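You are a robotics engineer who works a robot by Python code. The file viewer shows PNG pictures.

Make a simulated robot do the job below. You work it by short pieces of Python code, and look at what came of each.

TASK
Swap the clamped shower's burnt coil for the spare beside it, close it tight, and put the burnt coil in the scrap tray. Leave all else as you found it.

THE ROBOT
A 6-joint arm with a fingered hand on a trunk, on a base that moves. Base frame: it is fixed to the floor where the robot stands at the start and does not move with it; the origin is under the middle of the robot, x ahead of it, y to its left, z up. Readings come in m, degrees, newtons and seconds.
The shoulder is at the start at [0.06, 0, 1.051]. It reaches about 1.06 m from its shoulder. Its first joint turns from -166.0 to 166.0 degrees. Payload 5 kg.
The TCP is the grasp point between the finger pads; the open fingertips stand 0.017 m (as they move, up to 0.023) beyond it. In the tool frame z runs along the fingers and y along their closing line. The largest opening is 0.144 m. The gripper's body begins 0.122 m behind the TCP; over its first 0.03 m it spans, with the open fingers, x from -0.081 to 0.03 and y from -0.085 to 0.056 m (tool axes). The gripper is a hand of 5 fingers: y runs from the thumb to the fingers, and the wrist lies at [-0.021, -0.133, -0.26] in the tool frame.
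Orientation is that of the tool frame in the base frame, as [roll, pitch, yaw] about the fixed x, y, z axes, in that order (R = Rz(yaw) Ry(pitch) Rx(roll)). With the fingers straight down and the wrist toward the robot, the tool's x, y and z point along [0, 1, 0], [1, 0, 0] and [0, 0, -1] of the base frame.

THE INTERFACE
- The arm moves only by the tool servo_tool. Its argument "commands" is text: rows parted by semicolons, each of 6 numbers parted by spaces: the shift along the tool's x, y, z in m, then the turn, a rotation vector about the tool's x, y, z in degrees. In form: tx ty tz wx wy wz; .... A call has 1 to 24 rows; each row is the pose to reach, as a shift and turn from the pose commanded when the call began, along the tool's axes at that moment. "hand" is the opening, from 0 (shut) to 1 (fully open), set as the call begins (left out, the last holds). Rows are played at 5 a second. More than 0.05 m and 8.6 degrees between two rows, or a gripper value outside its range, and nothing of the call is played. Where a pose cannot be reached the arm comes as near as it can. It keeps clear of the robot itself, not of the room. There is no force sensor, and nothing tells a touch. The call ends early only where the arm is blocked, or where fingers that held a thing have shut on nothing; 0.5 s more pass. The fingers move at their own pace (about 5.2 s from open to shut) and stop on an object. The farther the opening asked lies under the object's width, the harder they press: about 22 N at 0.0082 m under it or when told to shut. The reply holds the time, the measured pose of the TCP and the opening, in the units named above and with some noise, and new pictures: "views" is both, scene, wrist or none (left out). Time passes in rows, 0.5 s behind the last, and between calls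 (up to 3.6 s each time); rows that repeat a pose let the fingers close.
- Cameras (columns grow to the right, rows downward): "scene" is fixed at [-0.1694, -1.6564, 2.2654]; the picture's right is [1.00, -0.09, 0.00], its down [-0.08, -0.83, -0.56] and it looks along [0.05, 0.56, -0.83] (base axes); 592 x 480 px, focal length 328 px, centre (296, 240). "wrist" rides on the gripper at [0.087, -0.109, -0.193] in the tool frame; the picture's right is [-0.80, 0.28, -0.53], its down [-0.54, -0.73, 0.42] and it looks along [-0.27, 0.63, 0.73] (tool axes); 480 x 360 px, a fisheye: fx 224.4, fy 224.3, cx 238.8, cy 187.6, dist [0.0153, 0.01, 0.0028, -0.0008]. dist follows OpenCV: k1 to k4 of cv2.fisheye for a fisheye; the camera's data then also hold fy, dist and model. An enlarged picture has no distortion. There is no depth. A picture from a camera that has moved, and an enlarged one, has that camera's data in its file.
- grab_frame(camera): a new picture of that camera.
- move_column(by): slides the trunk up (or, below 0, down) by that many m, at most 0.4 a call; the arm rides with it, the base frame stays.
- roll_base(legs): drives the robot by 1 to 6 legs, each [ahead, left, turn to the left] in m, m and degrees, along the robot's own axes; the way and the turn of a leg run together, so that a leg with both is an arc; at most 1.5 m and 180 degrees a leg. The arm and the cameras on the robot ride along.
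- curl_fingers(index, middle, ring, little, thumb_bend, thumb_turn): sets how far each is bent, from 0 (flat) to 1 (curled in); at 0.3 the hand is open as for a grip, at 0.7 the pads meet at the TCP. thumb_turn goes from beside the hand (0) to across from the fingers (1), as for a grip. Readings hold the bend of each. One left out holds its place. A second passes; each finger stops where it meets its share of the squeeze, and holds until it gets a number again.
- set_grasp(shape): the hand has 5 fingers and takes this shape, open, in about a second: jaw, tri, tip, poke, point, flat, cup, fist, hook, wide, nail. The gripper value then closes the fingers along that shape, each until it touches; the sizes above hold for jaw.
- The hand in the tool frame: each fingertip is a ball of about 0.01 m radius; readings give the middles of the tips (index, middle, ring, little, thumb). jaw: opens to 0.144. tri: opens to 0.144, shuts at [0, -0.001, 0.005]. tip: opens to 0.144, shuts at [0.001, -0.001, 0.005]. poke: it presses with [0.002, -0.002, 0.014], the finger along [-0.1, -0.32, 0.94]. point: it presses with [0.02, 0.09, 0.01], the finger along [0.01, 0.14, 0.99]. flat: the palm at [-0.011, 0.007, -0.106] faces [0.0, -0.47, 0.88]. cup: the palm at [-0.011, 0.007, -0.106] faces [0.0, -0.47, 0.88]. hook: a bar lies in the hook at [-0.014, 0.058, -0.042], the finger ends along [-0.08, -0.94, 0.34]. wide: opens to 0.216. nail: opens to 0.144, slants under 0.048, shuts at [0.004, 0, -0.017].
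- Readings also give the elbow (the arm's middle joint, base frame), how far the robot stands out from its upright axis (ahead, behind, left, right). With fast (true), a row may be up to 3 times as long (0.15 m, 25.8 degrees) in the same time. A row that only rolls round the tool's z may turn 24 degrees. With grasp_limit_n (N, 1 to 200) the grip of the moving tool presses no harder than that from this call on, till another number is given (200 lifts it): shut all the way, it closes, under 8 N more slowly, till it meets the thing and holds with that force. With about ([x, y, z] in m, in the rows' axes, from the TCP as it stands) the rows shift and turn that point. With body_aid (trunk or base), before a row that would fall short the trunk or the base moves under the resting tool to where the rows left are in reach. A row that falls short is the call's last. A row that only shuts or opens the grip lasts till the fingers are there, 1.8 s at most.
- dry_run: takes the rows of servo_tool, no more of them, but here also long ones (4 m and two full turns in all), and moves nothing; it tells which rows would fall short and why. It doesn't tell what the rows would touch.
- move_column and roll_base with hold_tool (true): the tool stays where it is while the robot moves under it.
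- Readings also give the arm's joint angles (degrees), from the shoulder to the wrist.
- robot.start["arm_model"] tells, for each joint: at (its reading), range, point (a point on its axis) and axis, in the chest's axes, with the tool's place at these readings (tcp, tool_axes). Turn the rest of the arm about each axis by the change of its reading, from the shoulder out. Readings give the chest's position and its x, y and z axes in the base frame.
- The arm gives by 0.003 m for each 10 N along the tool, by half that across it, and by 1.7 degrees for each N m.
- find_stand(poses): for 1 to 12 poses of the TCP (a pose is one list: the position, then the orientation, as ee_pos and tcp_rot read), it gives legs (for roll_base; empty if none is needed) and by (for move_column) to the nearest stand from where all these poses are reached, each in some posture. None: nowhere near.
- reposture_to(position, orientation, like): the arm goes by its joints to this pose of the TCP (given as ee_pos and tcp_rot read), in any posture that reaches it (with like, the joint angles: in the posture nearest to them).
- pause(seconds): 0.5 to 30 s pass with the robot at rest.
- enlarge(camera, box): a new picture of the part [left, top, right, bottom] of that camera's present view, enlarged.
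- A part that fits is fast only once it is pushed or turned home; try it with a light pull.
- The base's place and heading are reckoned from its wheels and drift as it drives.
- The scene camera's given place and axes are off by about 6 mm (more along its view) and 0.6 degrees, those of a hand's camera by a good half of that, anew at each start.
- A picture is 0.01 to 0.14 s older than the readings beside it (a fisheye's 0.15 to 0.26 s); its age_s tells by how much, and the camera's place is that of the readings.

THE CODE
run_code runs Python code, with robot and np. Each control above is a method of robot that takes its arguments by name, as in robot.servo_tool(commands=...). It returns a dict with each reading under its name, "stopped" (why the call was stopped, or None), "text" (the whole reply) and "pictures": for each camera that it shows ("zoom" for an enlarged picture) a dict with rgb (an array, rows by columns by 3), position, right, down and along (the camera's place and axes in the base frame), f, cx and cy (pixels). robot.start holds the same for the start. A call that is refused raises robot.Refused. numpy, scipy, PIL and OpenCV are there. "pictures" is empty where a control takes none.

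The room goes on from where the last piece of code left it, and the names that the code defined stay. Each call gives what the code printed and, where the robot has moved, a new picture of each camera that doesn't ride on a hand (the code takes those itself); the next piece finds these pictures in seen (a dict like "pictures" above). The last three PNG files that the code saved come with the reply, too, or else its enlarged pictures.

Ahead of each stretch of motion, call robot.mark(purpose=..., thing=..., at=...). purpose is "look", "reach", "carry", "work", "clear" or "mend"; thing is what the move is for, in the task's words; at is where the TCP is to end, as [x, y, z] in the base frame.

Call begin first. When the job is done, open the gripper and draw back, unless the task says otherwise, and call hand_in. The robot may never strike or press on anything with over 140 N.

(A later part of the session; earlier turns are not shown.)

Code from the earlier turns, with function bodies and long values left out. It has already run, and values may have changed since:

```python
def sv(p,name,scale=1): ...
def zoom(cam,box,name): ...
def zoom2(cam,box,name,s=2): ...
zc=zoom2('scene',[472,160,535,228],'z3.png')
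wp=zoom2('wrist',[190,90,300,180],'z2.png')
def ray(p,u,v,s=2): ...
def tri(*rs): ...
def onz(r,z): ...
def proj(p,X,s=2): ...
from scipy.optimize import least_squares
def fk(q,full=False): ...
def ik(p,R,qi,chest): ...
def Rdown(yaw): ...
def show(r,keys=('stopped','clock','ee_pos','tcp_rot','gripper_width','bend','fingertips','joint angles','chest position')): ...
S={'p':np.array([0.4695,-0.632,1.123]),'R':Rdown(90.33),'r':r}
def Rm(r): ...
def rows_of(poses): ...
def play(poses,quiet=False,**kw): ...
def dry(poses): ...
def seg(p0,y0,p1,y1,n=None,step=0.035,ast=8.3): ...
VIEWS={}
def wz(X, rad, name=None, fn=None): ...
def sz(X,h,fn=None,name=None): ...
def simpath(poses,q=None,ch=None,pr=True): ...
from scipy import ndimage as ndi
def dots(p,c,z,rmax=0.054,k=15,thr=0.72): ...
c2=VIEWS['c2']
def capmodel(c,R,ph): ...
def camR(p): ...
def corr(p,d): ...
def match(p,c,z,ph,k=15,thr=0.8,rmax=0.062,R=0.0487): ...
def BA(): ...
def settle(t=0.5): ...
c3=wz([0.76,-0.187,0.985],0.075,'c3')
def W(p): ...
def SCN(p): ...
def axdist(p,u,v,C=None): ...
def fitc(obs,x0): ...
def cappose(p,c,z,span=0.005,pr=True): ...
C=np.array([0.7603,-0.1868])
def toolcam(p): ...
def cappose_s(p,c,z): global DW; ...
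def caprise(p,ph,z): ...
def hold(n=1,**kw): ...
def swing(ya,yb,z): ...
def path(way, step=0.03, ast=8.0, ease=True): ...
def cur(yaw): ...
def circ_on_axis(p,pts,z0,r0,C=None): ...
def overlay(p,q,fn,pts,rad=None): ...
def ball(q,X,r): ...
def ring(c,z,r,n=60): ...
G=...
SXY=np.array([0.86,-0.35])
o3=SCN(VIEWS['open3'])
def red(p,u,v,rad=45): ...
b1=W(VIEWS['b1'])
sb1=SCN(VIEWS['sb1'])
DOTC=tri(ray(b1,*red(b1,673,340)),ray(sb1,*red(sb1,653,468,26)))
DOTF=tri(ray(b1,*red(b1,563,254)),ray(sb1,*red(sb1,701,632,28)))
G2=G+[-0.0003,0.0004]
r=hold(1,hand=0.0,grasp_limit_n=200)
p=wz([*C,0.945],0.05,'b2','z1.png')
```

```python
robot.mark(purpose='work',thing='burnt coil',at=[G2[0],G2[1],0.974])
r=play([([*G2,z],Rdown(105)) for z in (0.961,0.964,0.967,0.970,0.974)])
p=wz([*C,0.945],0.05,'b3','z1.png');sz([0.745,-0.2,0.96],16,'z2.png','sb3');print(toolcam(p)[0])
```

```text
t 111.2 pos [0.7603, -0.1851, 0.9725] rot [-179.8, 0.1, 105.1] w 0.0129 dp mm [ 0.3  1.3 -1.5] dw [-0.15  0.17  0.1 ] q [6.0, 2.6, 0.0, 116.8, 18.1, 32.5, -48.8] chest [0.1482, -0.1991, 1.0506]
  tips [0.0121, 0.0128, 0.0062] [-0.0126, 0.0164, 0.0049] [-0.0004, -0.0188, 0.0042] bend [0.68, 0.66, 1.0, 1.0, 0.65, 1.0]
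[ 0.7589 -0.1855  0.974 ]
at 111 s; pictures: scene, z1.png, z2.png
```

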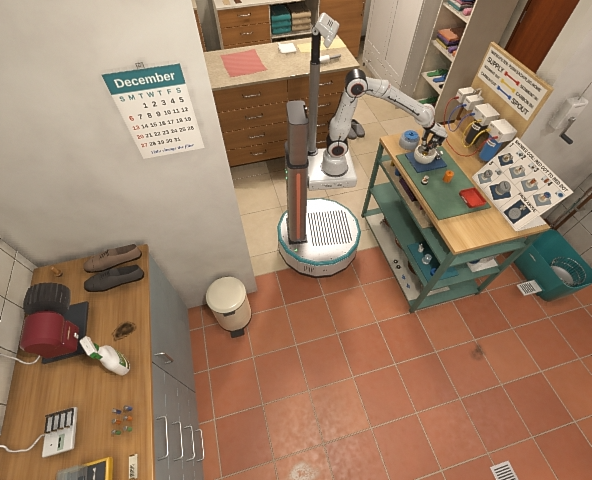

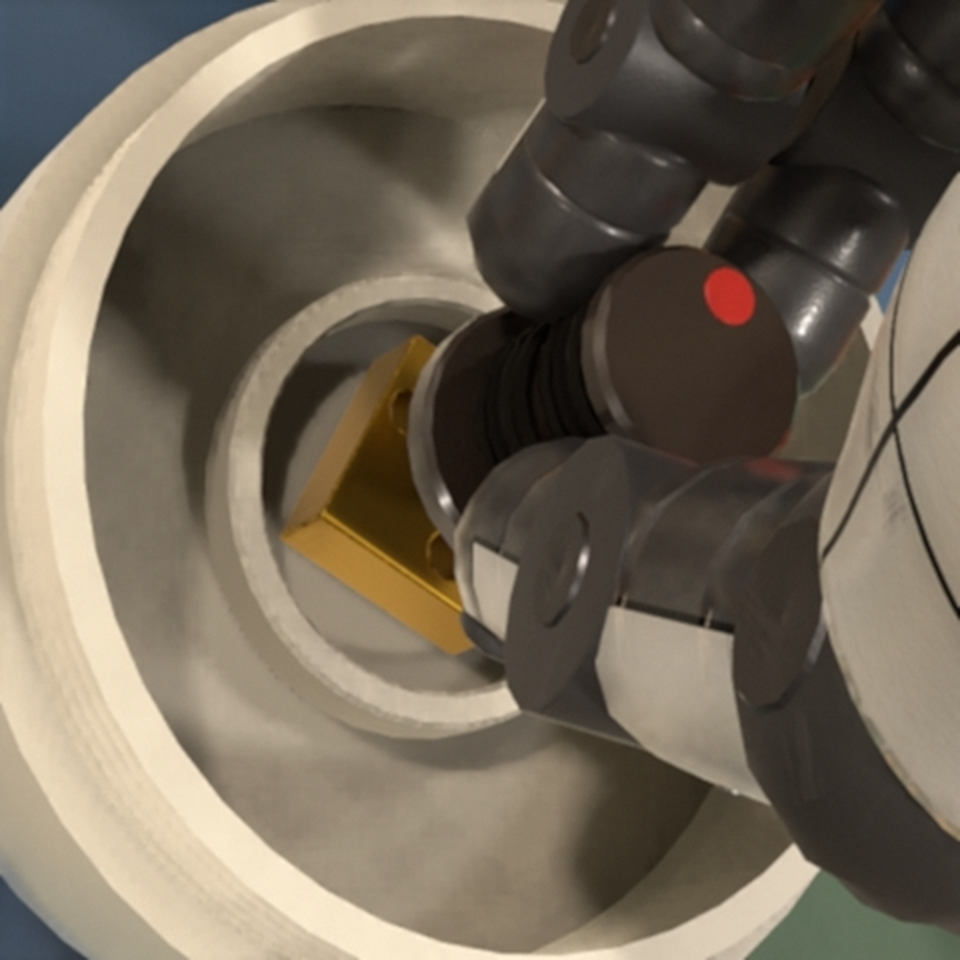

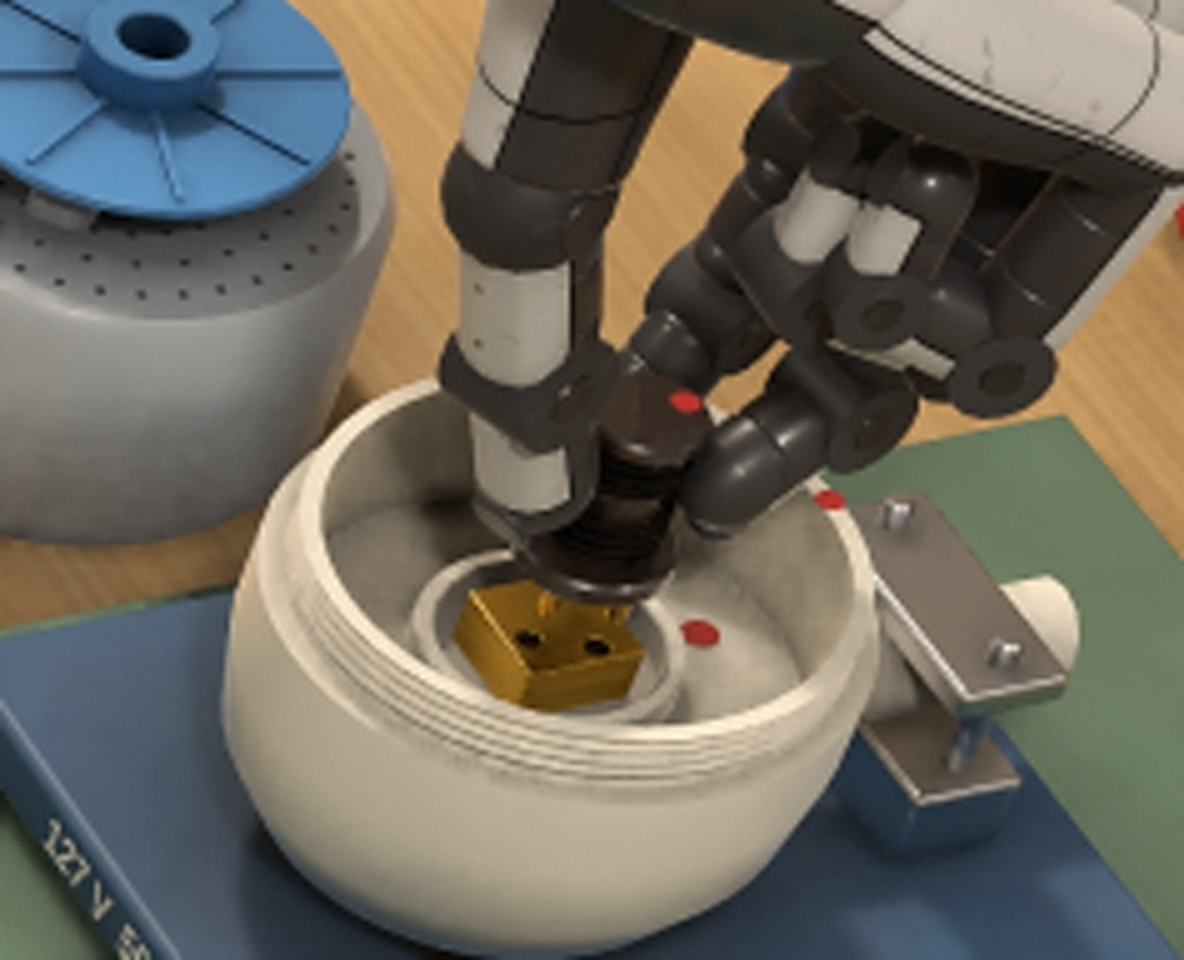

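```python
f2=W(c2['full']);f3=W(c3['full'])
TC=[tri(ray(SCN(zc),185,388),ray(W(wp),588,257)),tri(ray(SCN(zc),350,588),ray(W(wp),780,385)),tri(ray(SCN(zc),135,640),ray(W(wp),772,512))];print(TC)
TXY=((TC[0][0]+TC[2][0])/2)[:2];print(TXY, 'floor',tri(ray(SCN(zc),168,434),ray(W(wp),586,303)))
robot.mark(purpose='carry',thing='burnt coil',at=[TXY[0],TXY[1],0.893])
P=path([cur(105),[*G2,1.0,105],[0.785,-0.23,1.015,104],[0.87,-0.38,1.005,101],[TXY[0]-0.01,TXY[1]+0.018,0.965,100],[*TXY,0.935,100],[*TXY,0.9,100]],step=0.036)
print(np.array([p for p,_ in P]).round(3));simpath(P)
r=play(P)
p=wz([*TXY,0.87],0.09,'t1','z1.png');sz([TXY[0]-0.012,TXY[1]-0.012,0.89],18,'z2.png','st1');print(toolcam(p)[0]);sz([0.745,-0.2,0.95],16,'z3.png','open4');
```

```text
[(array([ 0.9757, -0.4535,  0.8811]), [0.0018, 0.0018]), (array([ 0.994 , -0.5656,  0.8836]), [0.0025, 0.0025]), (array([ 0.9022, -0.5808,  0.8829]), [0.001, 0.001])]
[ 0.9389 -0.5171] floor (array([ 0.9698, -0.4654,  0.8666]), [0.0025, 0.0025])
[[ 0.76  -0.186  0.991]
 [ 0.771 -0.206  1.012]
 [ 0.788 -0.236  1.015]
 [ 0.806 -0.266  1.014]
 [ 0.823 -0.296  1.013]
 [ 0.841 -0.326  1.01 ]
 [ 0.858 -0.357  1.008]
 [ 0.874 -0.387  1.004]
 [ 0.889 -0.418  0.998]
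 [ 0.904 -0.449  0.99 ]
 [ 0.918 -0.478  0.978]
 [ 0.932 -0.505  0.96 ]
 [ 0.939 -0.517  0.93 ]
 [ 0.939 -0.517  0.909]
 [ 0.939 -0.517  0.9  ]]
maxerr 0.0 min [  6.   1.   0.  54.  13.  35. -72.] max [ 31.  51.   0. 116.  17.  61. -48.] maxstep [3. 6. 0. 7. 2. 4. 4.]
t 115.2 pos [0.9404, -0.5164, 0.8984] rot [-179.9, 0.2, 100.2] w 0.0127 dp mm [ 1.5  0.7 -1.6] dw [-0.21  0.06  0.2 ] q [31.2, 50.9, 0.0, 55.8, 16.7, 56.4, -72.3] chest [0.1487, -0.1996, 1.0493]
  tips [0.0121, 0.0128, 0.0062] [-0.0125, 0.0172, 0.006] [-0.0005, -0.0193, 0.004] bend [0.68, 0.66, 1.0, 1.0, 0.65, 1.0]
[ 0.939  -0.515   0.9016]
at 115 s; pictures: scene, z1.png, z2.png, z3.png
```

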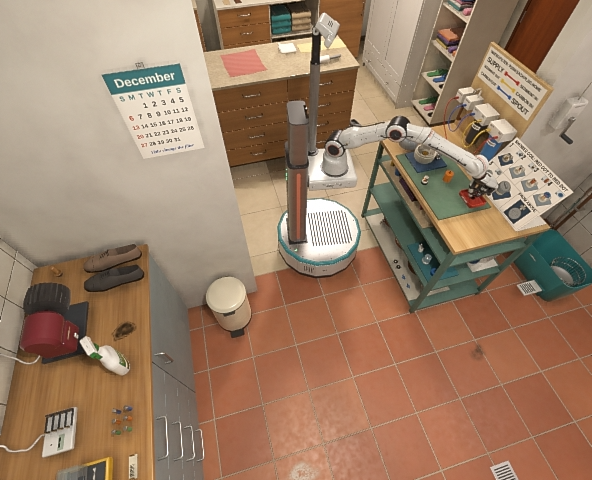

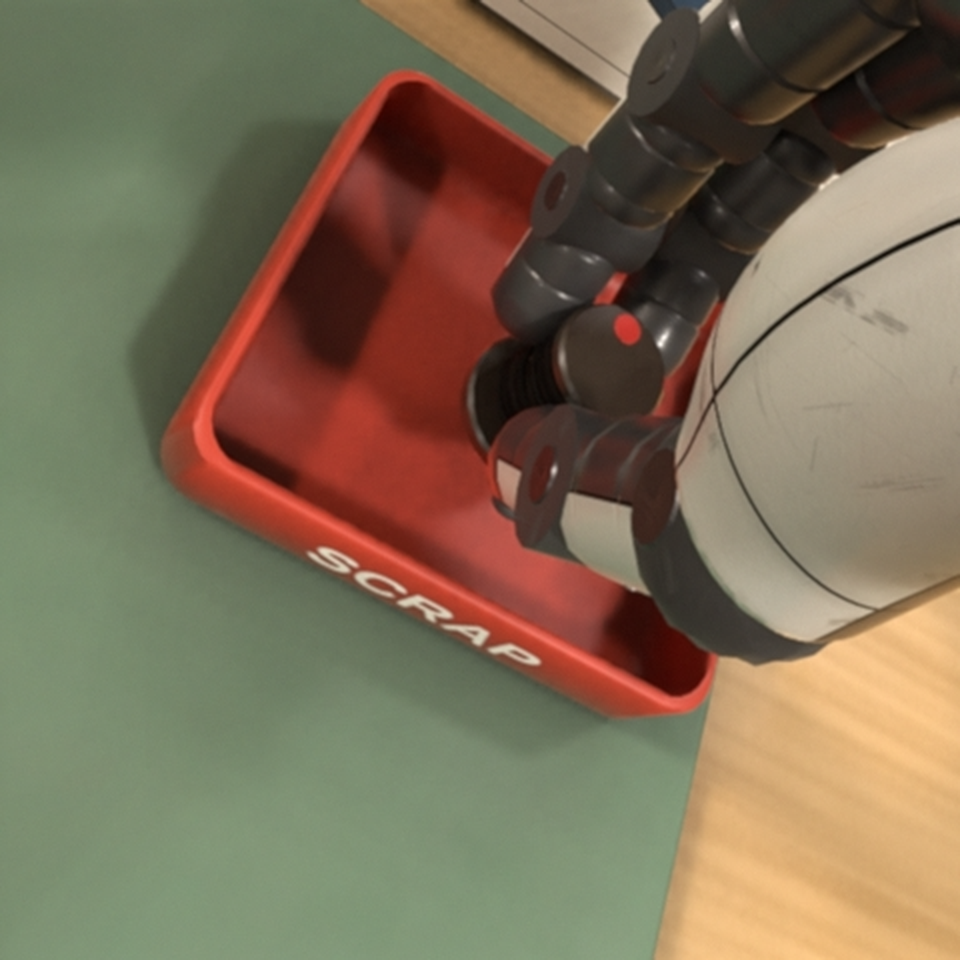

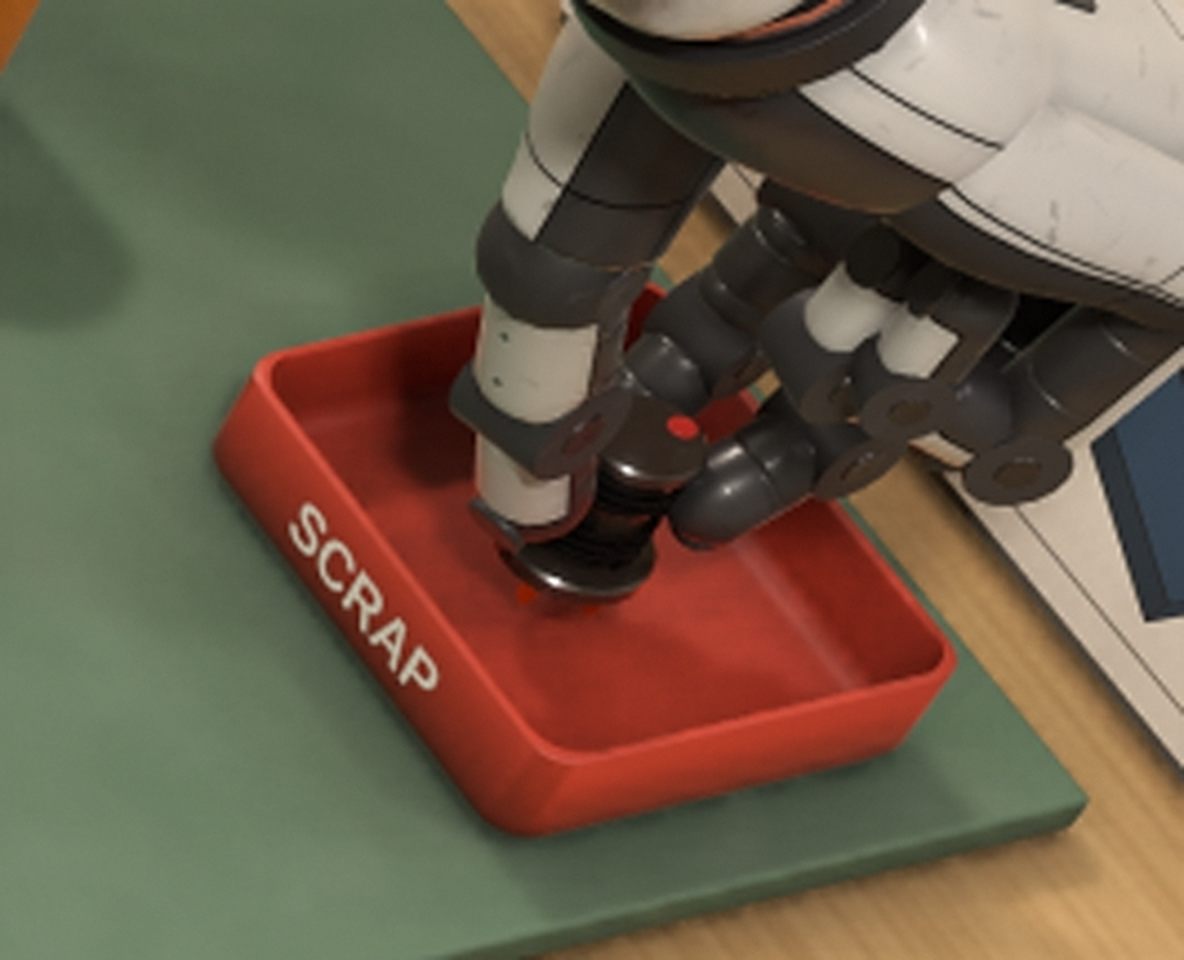

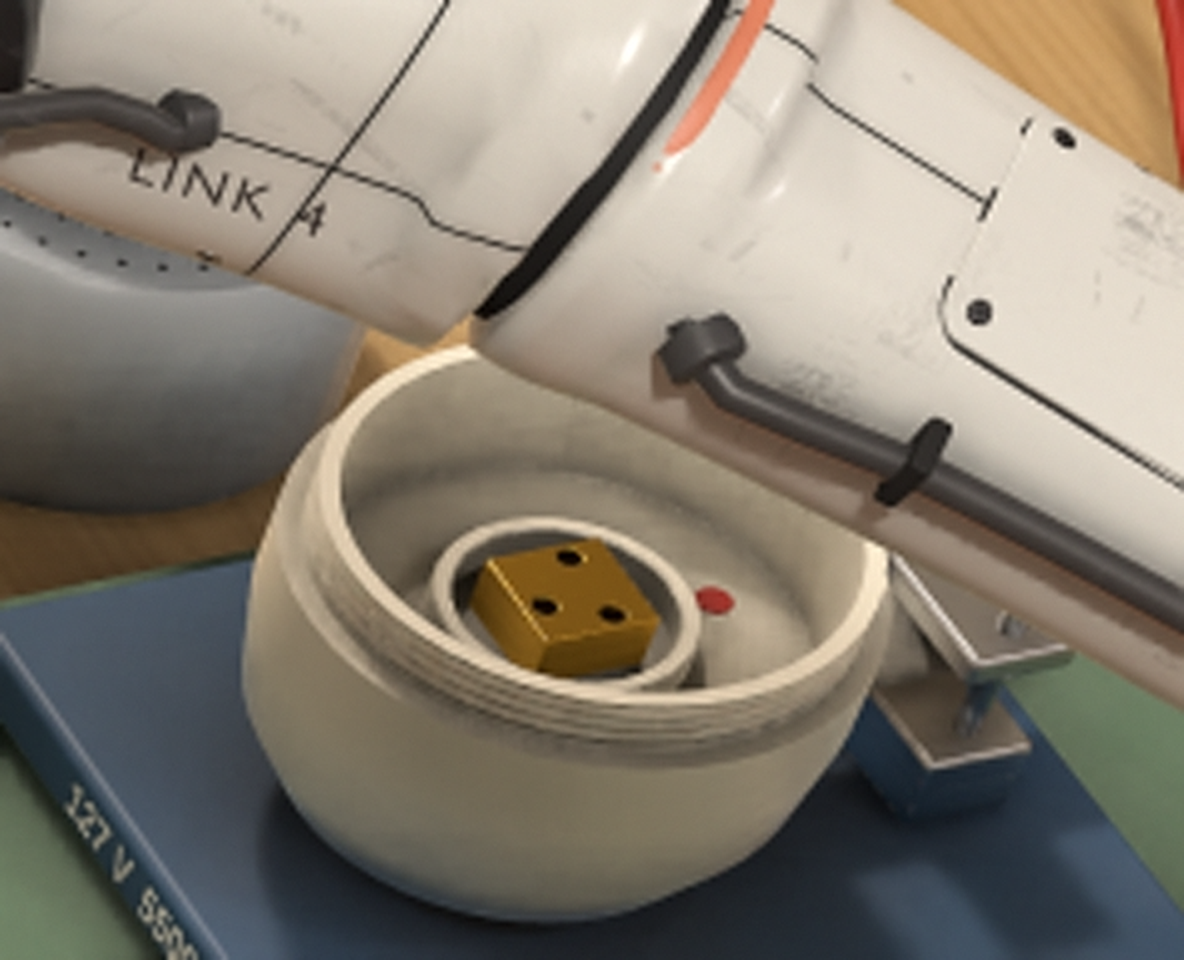

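```python
r=play([([*TXY,z],Rdown(100)) for z in (0.896,0.893,0.8905)])
p=wz([*TXY,0.87],0.06,'t2','z1.png');sz([TXY[0]-0.012,TXY[1]-0.012,0.89],18,'z2.png','st2');print(toolcam(p)[0])
a=SCN(VIEWS['st1']);b=SCN(VIEWS['st2']);ra=red(a,683,427,24);print(ra);rb=red(b,666,453,24);print(rb)
X=onz(ray(a,*ra),0.9085);print(X,axdist(b,*rb,X[:2]))
```

```text
t 116.0 pos [0.9406, -0.5179, 0.8952] rot [-180.0, 0.4, 100.1] w 0.0127 dp mm [ 1.7 -0.8  4.7] dw [-0.39 -0.07  0.1 ] q [31.3, 51.3, 0.0, 56.0, 17.4, 55.6, -72.8] chest [0.1483, -0.1994, 1.0494]
  tips [0.0121, 0.0128, 0.0062] [-0.0125, 0.0172, 0.006] [-0.0005, -0.0193, 0.004] bend [0.68, 0.66, 1.0, 1.0, 0.65, 1.0]
[ 0.9386 -0.5169  0.8953]
(np.float64(683.0071442059547), np.float64(426.4801095235099))
(np.float64(673.5764222748478), np.float64(447.37022707292164))
[ 0.9481 -0.5166  0.9085] [0.0007 0.9026]
at 116 s; pictures: scene, z1.png, z2.png
```

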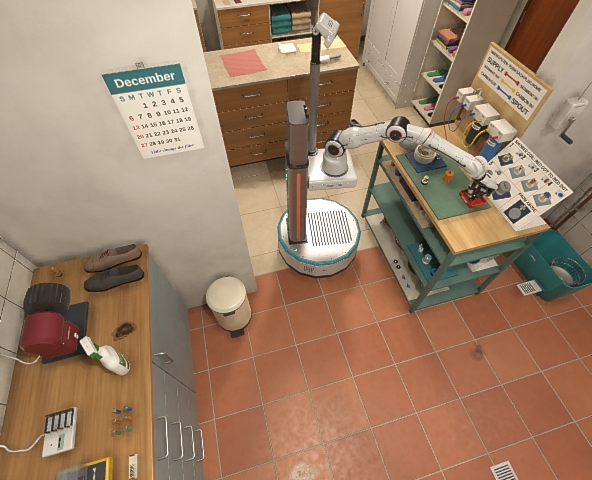

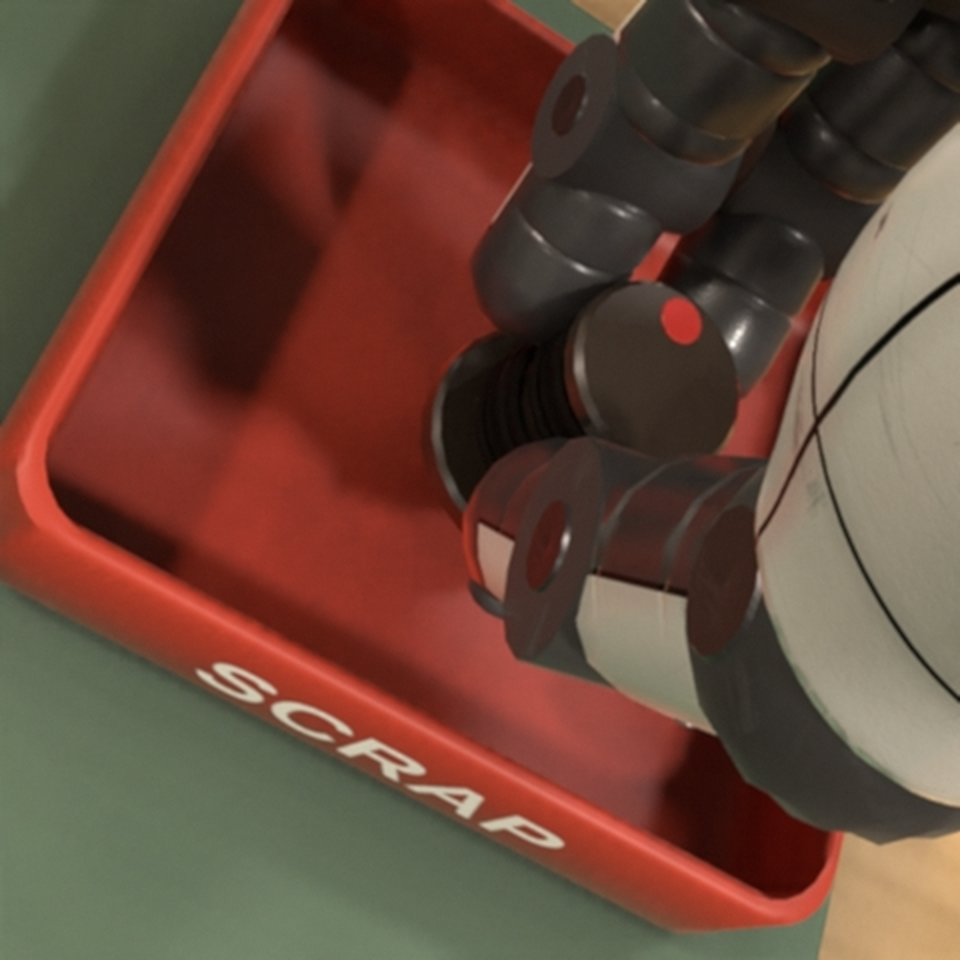

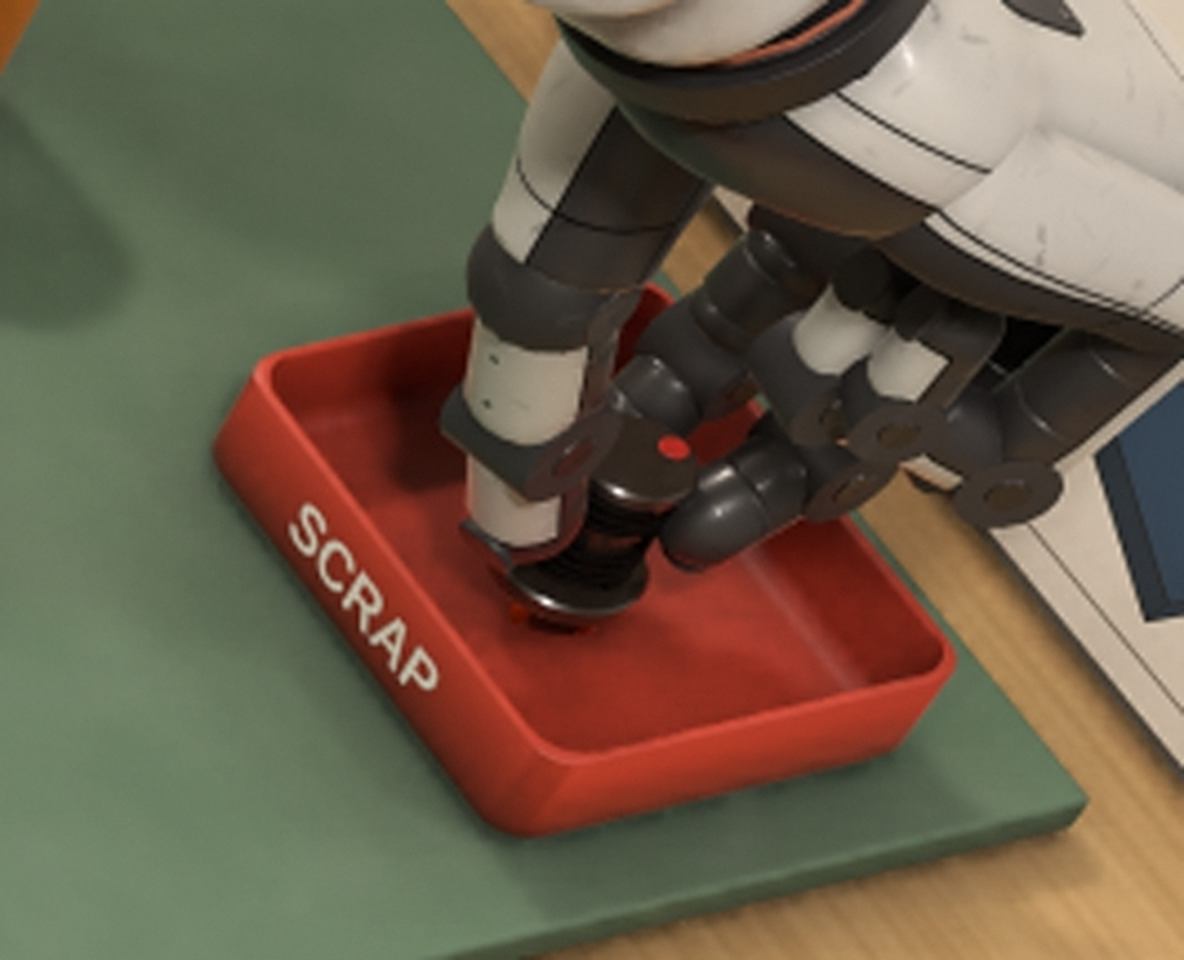

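```python
robot.mark(purpose='clear',thing='burnt coil',at=[TXY[0],TXY[1],0.945])
r=play([([*TXY,0.8938],Rdown(100))]*4,hand=0.29)
if r['gripper_width']<0.035: settle(0.5)
if S['r']['gripper_width']>=0.035:
    SP=np.array([0.7201,-0.361])
    r=play([([*TXY,z],Rdown(100)) for z in (0.902,0.918,0.94)])
    robot.mark(purpose='reach',thing='spare coil',at=[SP[0],SP[1],0.8945])
    P=path([cur(100),[0.90,-0.505,0.96,101],[0.79,-0.45,0.96,103],[SP[0]+0.005,SP[1]-0.008,0.945,105],[*SP,0.928,105]],step=0.036)
    r=play(P);settle()
    p=wz([*SP,0.885],0.045,'n1','z1.png');sz([SP[0]-0.012,SP[1]-0.012,0.9],16,'z2.png','sn1');print(toolcam(p)[0])
    sz([TXY[0]-0.012,TXY[1]-0.012,0.89],18,'z3.png','st3')
```

```text
t 117.3 pos [0.9406, -0.5164, 0.8929] rot [-179.8, 0.3, 100.4] w 0.0394 dp mm [ 1.7  0.7 -0.9] dw [-0.33  0.14  0.4 ] q [31.2, 51.2, 0.0, 56.1, 17.1, 55.8, -72.6] chest [0.1487, -0.1996, 1.0493]
  tips [0.0138, 0.0299, 0.006] [-0.0121, 0.0316, 0.0058] [0.0001, -0.0326, 0.0041] bend [0.58, 0.58, 0.97, 0.98, 0.59, 1.0]
t 118.4 pos [0.9396, -0.5178, 0.9403] rot [-179.8, 0.3, 100.4] w 0.0408 dp mm [ 0.7 -0.7  0.3] dw [-0.33  0.14  0.4 ] q [31.3, 49.4, 0.0, 52.7, 13.3, 61.2, -70.8] chest [0.1487, -0.1996, 1.0492]
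  tips [0.0138, 0.0299, 0.006] [-0.0121, 0.0316, 0.0058] [-0.0003, -0.0337, 0.0042] bend [0.58, 0.58, 0.95, 0.96, 0.58, 1.0]
t 120.8 pos [0.7172, -0.3613, 0.9305] rot [-179.9, 0.0, 104.9] w 0.0408 dp mm [-2.9 -0.3  2.5] dw [-0.03  0.1  -0.1 ] q [29.7, 7.8, 0.0, 117.6, 35.5, 41.3, -88.9] chest [0.1478, -0.1986, 1.0501]
  tips [0.0138, 0.0299, 0.006] [-0.0121, 0.0316, 0.0058] [-0.0003, -0.0337, 0.0042] bend [0.58, 0.58, 0.95, 0.96, 0.58, 1.0]
settled [0.7176, -0.3603, 0.9289] [-179.9, 0.0, 104.9] w 0.0408 dp [-2.5  0.7  0.9] dw [-0.03  0.1  -0.1 ]
[ 0.7164 -0.3596  0.9289]
at 121 s; pictures: scene, z1.png, z2.png, z3.png
```

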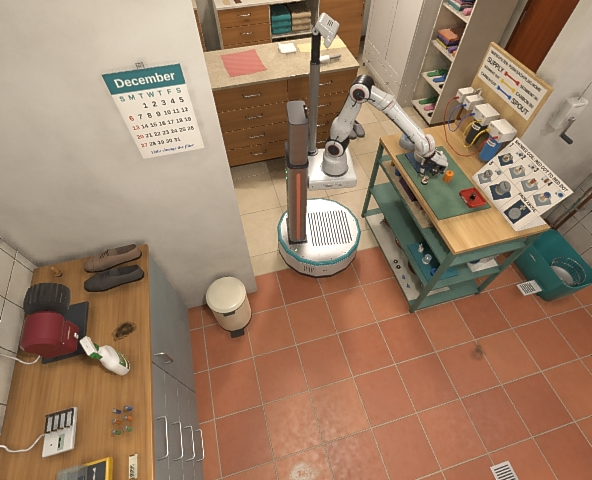

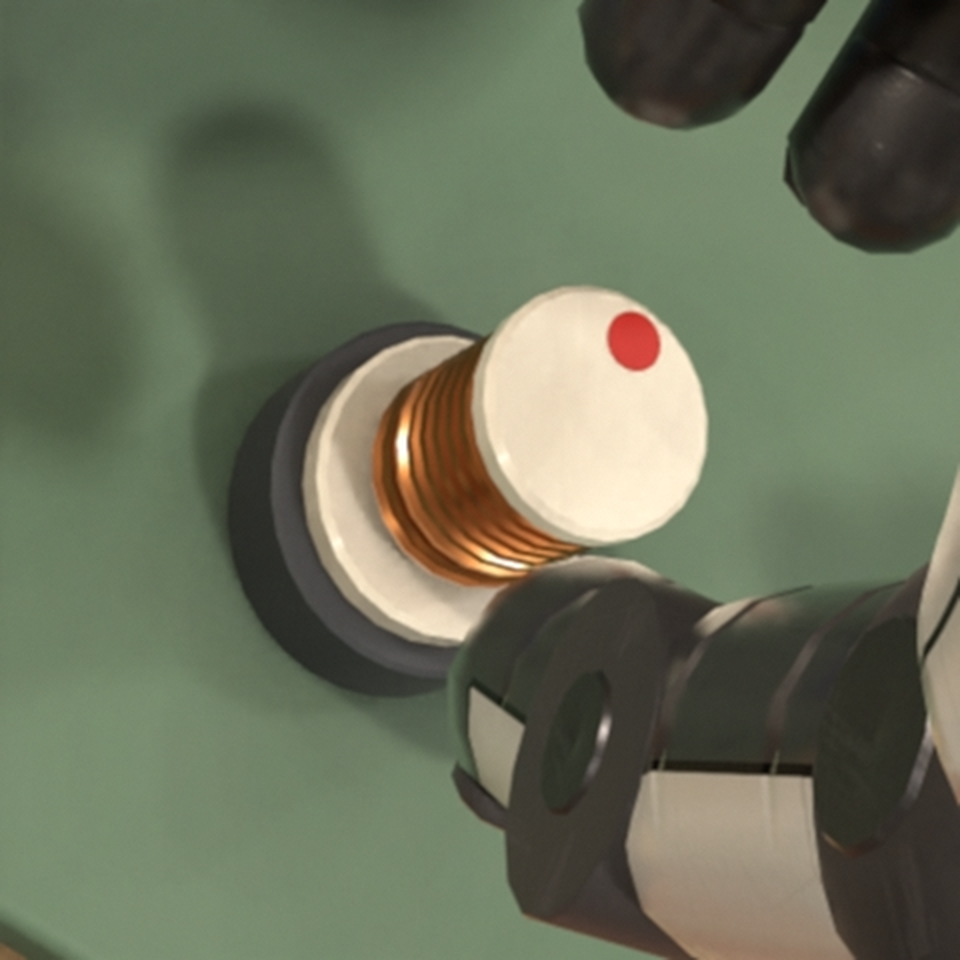

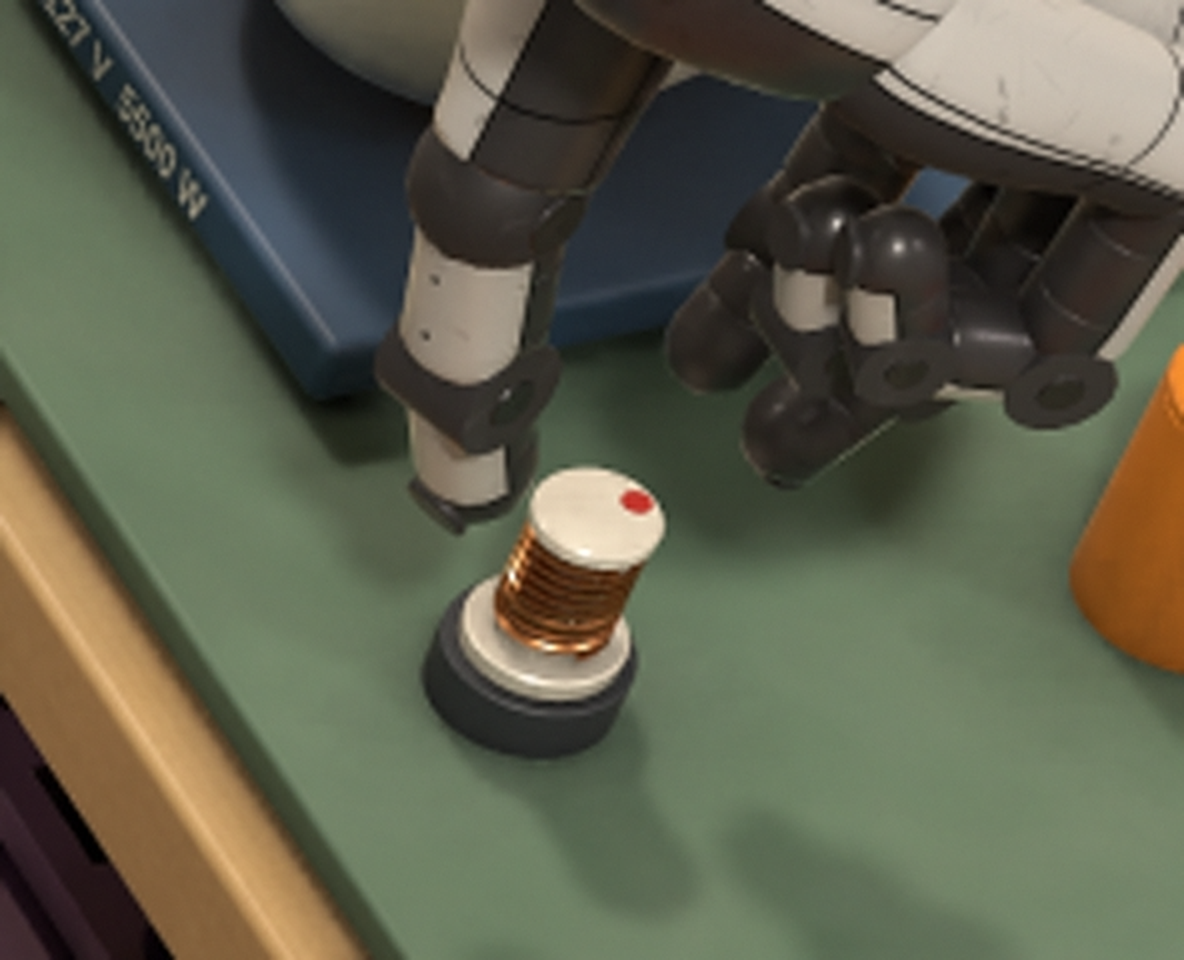

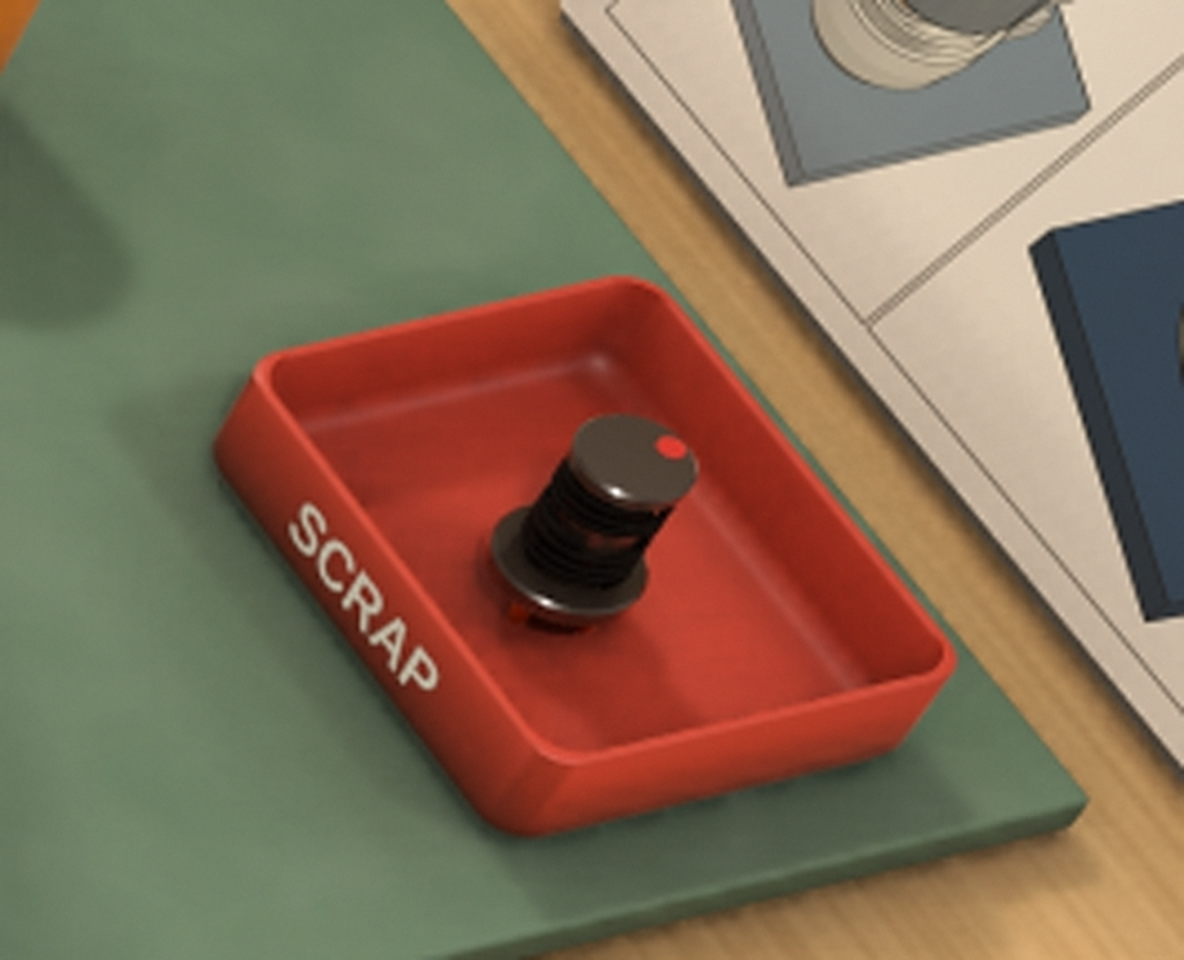

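```python
n1=W(VIEWS['n1']);sn1=SCN(VIEWS['sn1'])
dn=tri(ray(n1,*red(n1,634,341)),ray(sn1,*red(sn1,637,502,26)));print(dn)
def fit1(p,pts,z):
    P=np.array([onz(ray(p,*a),z) for a in pts]);s=least_squares(lambda c:np.hypot(P[:,0]-c[0],P[:,1]-c[1])-c[2],[*P[:,:2].mean(0),0.012]);return s.x,np.abs(s.fun).max()
h=fit1(n1,[(484,400),(505,325),(580,287),(660,315),(707,420),(685,503),(610,537),(530,500)],0.9016);print(h)
dd=onz(ray(n1,*red(n1,634,341)),0.9019);print(dd,np.degrees(np.arctan2(*(dd[:2]-h[0][:2])[::-1])))
t,R=toolcam(VIEWS['n1']);loc=R.T@(np.r_[h[0][:2],0.9016]-t);print('spare in tool',loc)
b2=W(VIEWS['b2']);t2,R2=toolcam(VIEWS['b2']);d2=onz(ray(b2,*red(b2,631,347)),0.965)-0.0078*np.array([np.cos(.175),np.sin(.175),0]);print('burnt in tool',R2.T@(d2-t2))
```

```text
(array([ 0.7278, -0.3593,  0.9003]), [0.0001, 0.0001])
(array([ 0.7187, -0.3601,  0.0123]), np.float64(0.0002609477302917187))
[ 0.7267 -0.3589  0.9019] 8.862385536435168
spare in tool [-0.0012  0.0021  0.0273]
burnt in tool [-0.0018  0.0013 -0.0072]
at 121 s; pictures: none, as the robot has not moved
```

```python
SP2=SP+[0.0004,-0.001]
r=play([([*SP2,z],Rdown(105)) for z in (0.918,0.906,0.898,0.8945)])
p=wz([*SP,0.885],0.045,'n2','z1.png');t,R=toolcam(p);q=W(p)
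def coilc(p,guess,z):
    q=W(p);uv=proj(q,np.array([*guess,z])+0.008*np.array([np.cos(.16),np.sin(.16),0]))[0]
    return onz(ray(q,*red(q,*uv,70)),z)-0.008*np.array([np.cos(.16),np.sin(.16),0])
loc=R.T@(coilc(p,[0.719,-0.36],0.9019)-t);print(t,loc)
```

```text
t 122.3 pos [0.7195, -0.3622, 0.896] rot [-179.9, -0.1, 104.9] w 0.0408 dp mm [-1.  -0.2  1.5] dw [ 0.07  0.12 -0.1 ] q [29.7, 11.0, 0.0, 118.9, 41.4, 37.9, -93.8] chest [0.1478, -0.1986, 1.0501]
  tips [0.0138, 0.0299, 0.006] [-0.0121, 0.0316, 0.0058] [-0.0003, -0.0337, 0.0042] bend [0.58, 0.58, 0.95, 0.96, 0.58, 1.0]
[ 0.7185 -0.3624  0.8961] [ 0.0008 -0.0011 -0.0058]
at 122 s; pictures: scene, z1.png
```

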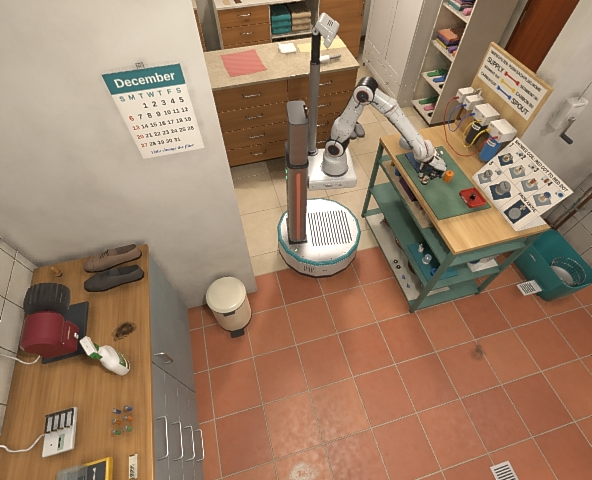

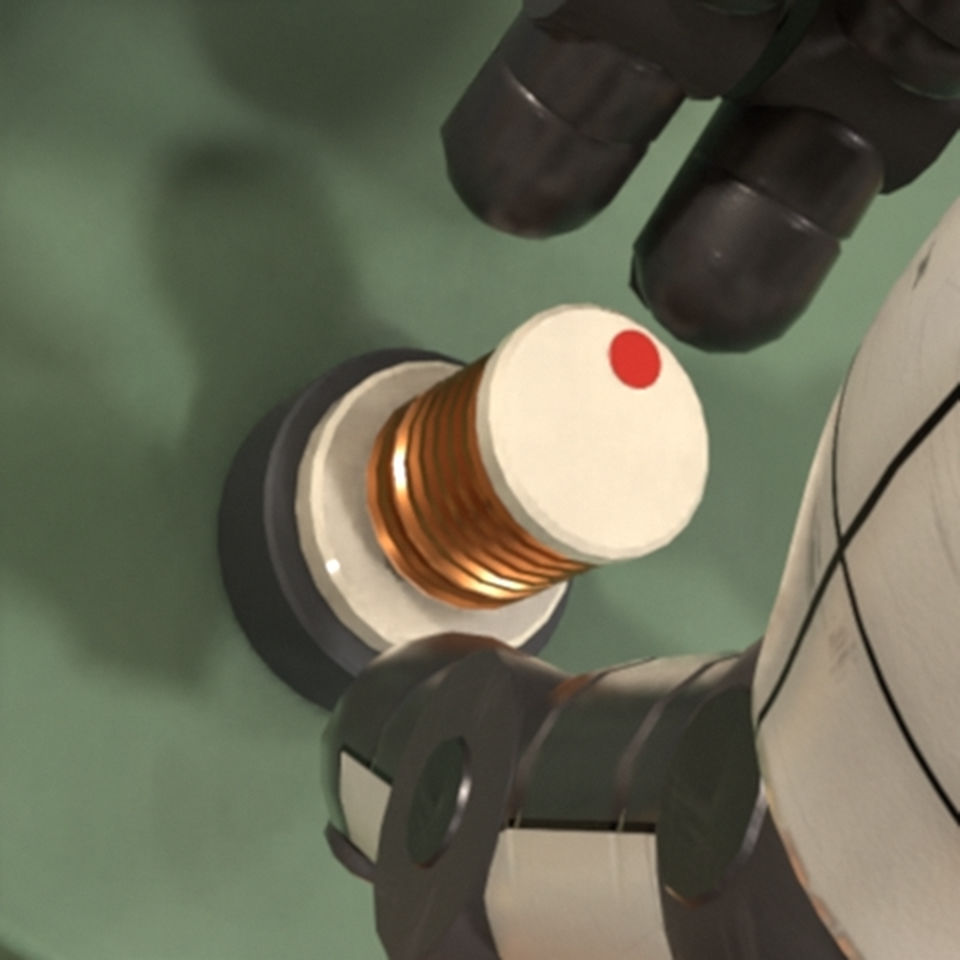

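```python
SP3=SP2+[-0.0013,0.0001]
r=play([([*SP3,0.8937],Rdown(105))]*5,hand=0.0)
settle(0.8);print(S['r']['fingertips'])
p=wz([*SP,0.885],0.045,'n3','z3.png');print(toolcam(p)[0])
if S['r']['gripper_width']<0.02:
    robot.mark(purpose='carry',thing='spare coil',at=[G2[0],G2[1],0.958])
    r=play([([*SP3,z],Rdown(105)) for z in (0.896,0.899,0.903,0.909)])
    p=wz([*SP,0.89],0.05,'n4','z1.png');sz([SP[0]-0.012,SP[1]-0.012,0.9],16,'z2.png','sn4');print(toolcam(p)[0])
```

```text
t 124.5 pos [0.7175, -0.3614, 0.8946] rot [-179.9, -0.1, 104.9] w 0.0133 dp mm [-1.7  0.5  0.9] dw [ 0.07  0.12 -0.1 ] q [29.8, 11.0, 0.0, 119.1, 41.7, 37.8, -94.2] chest [0.1478, -0.1986, 1.0501]
  tips [0.0127, 0.0134, 0.0068] [-0.0134, 0.0162, 0.0058] [0.0004, -0.0202, 0.004] bend [0.68, 0.67, 1.0, 1.0, 0.65, 1.0]
settled [0.719, -0.3621, 0.895] [-179.9, 0.0, 104.8] w 0.0134 dp [-0.2 -0.2  1.3] dw [-0.03  0.1  -0.2 ]
[[0.0127, 0.0134, 0.0068], [-0.012, 0.0162, 0.0061], [-0.0344, -0.0066, -0.0935], [-0.0521, -0.0075, -0.0995], [0.002, -0.0195, 0.0041]]
[ 0.7182 -0.3623  0.8954]
t 126.6 pos [0.7188, -0.363, 0.9104] rot [-179.9, 0.0, 104.8] w 0.0129 dp mm [-0.4 -1.1  1.4] dw [-0.03  0.1  -0.2 ] q [30.0, 9.7, 0.0, 118.4, 39.0, 39.4, -92.0] chest [0.1478, -0.1987, 1.0501]
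  tips [0.0127, 0.0134, 0.0068] [-0.012, 0.0162, 0.0061] [0.002, -0.0195, 0.0041] bend [0.68, 0.67, 1.0, 1.0, 0.65, 1.0]
[ 0.7182 -0.3633  0.9102]
at 127 s; pictures: scene, z3.png, z1.png, z2.png
```

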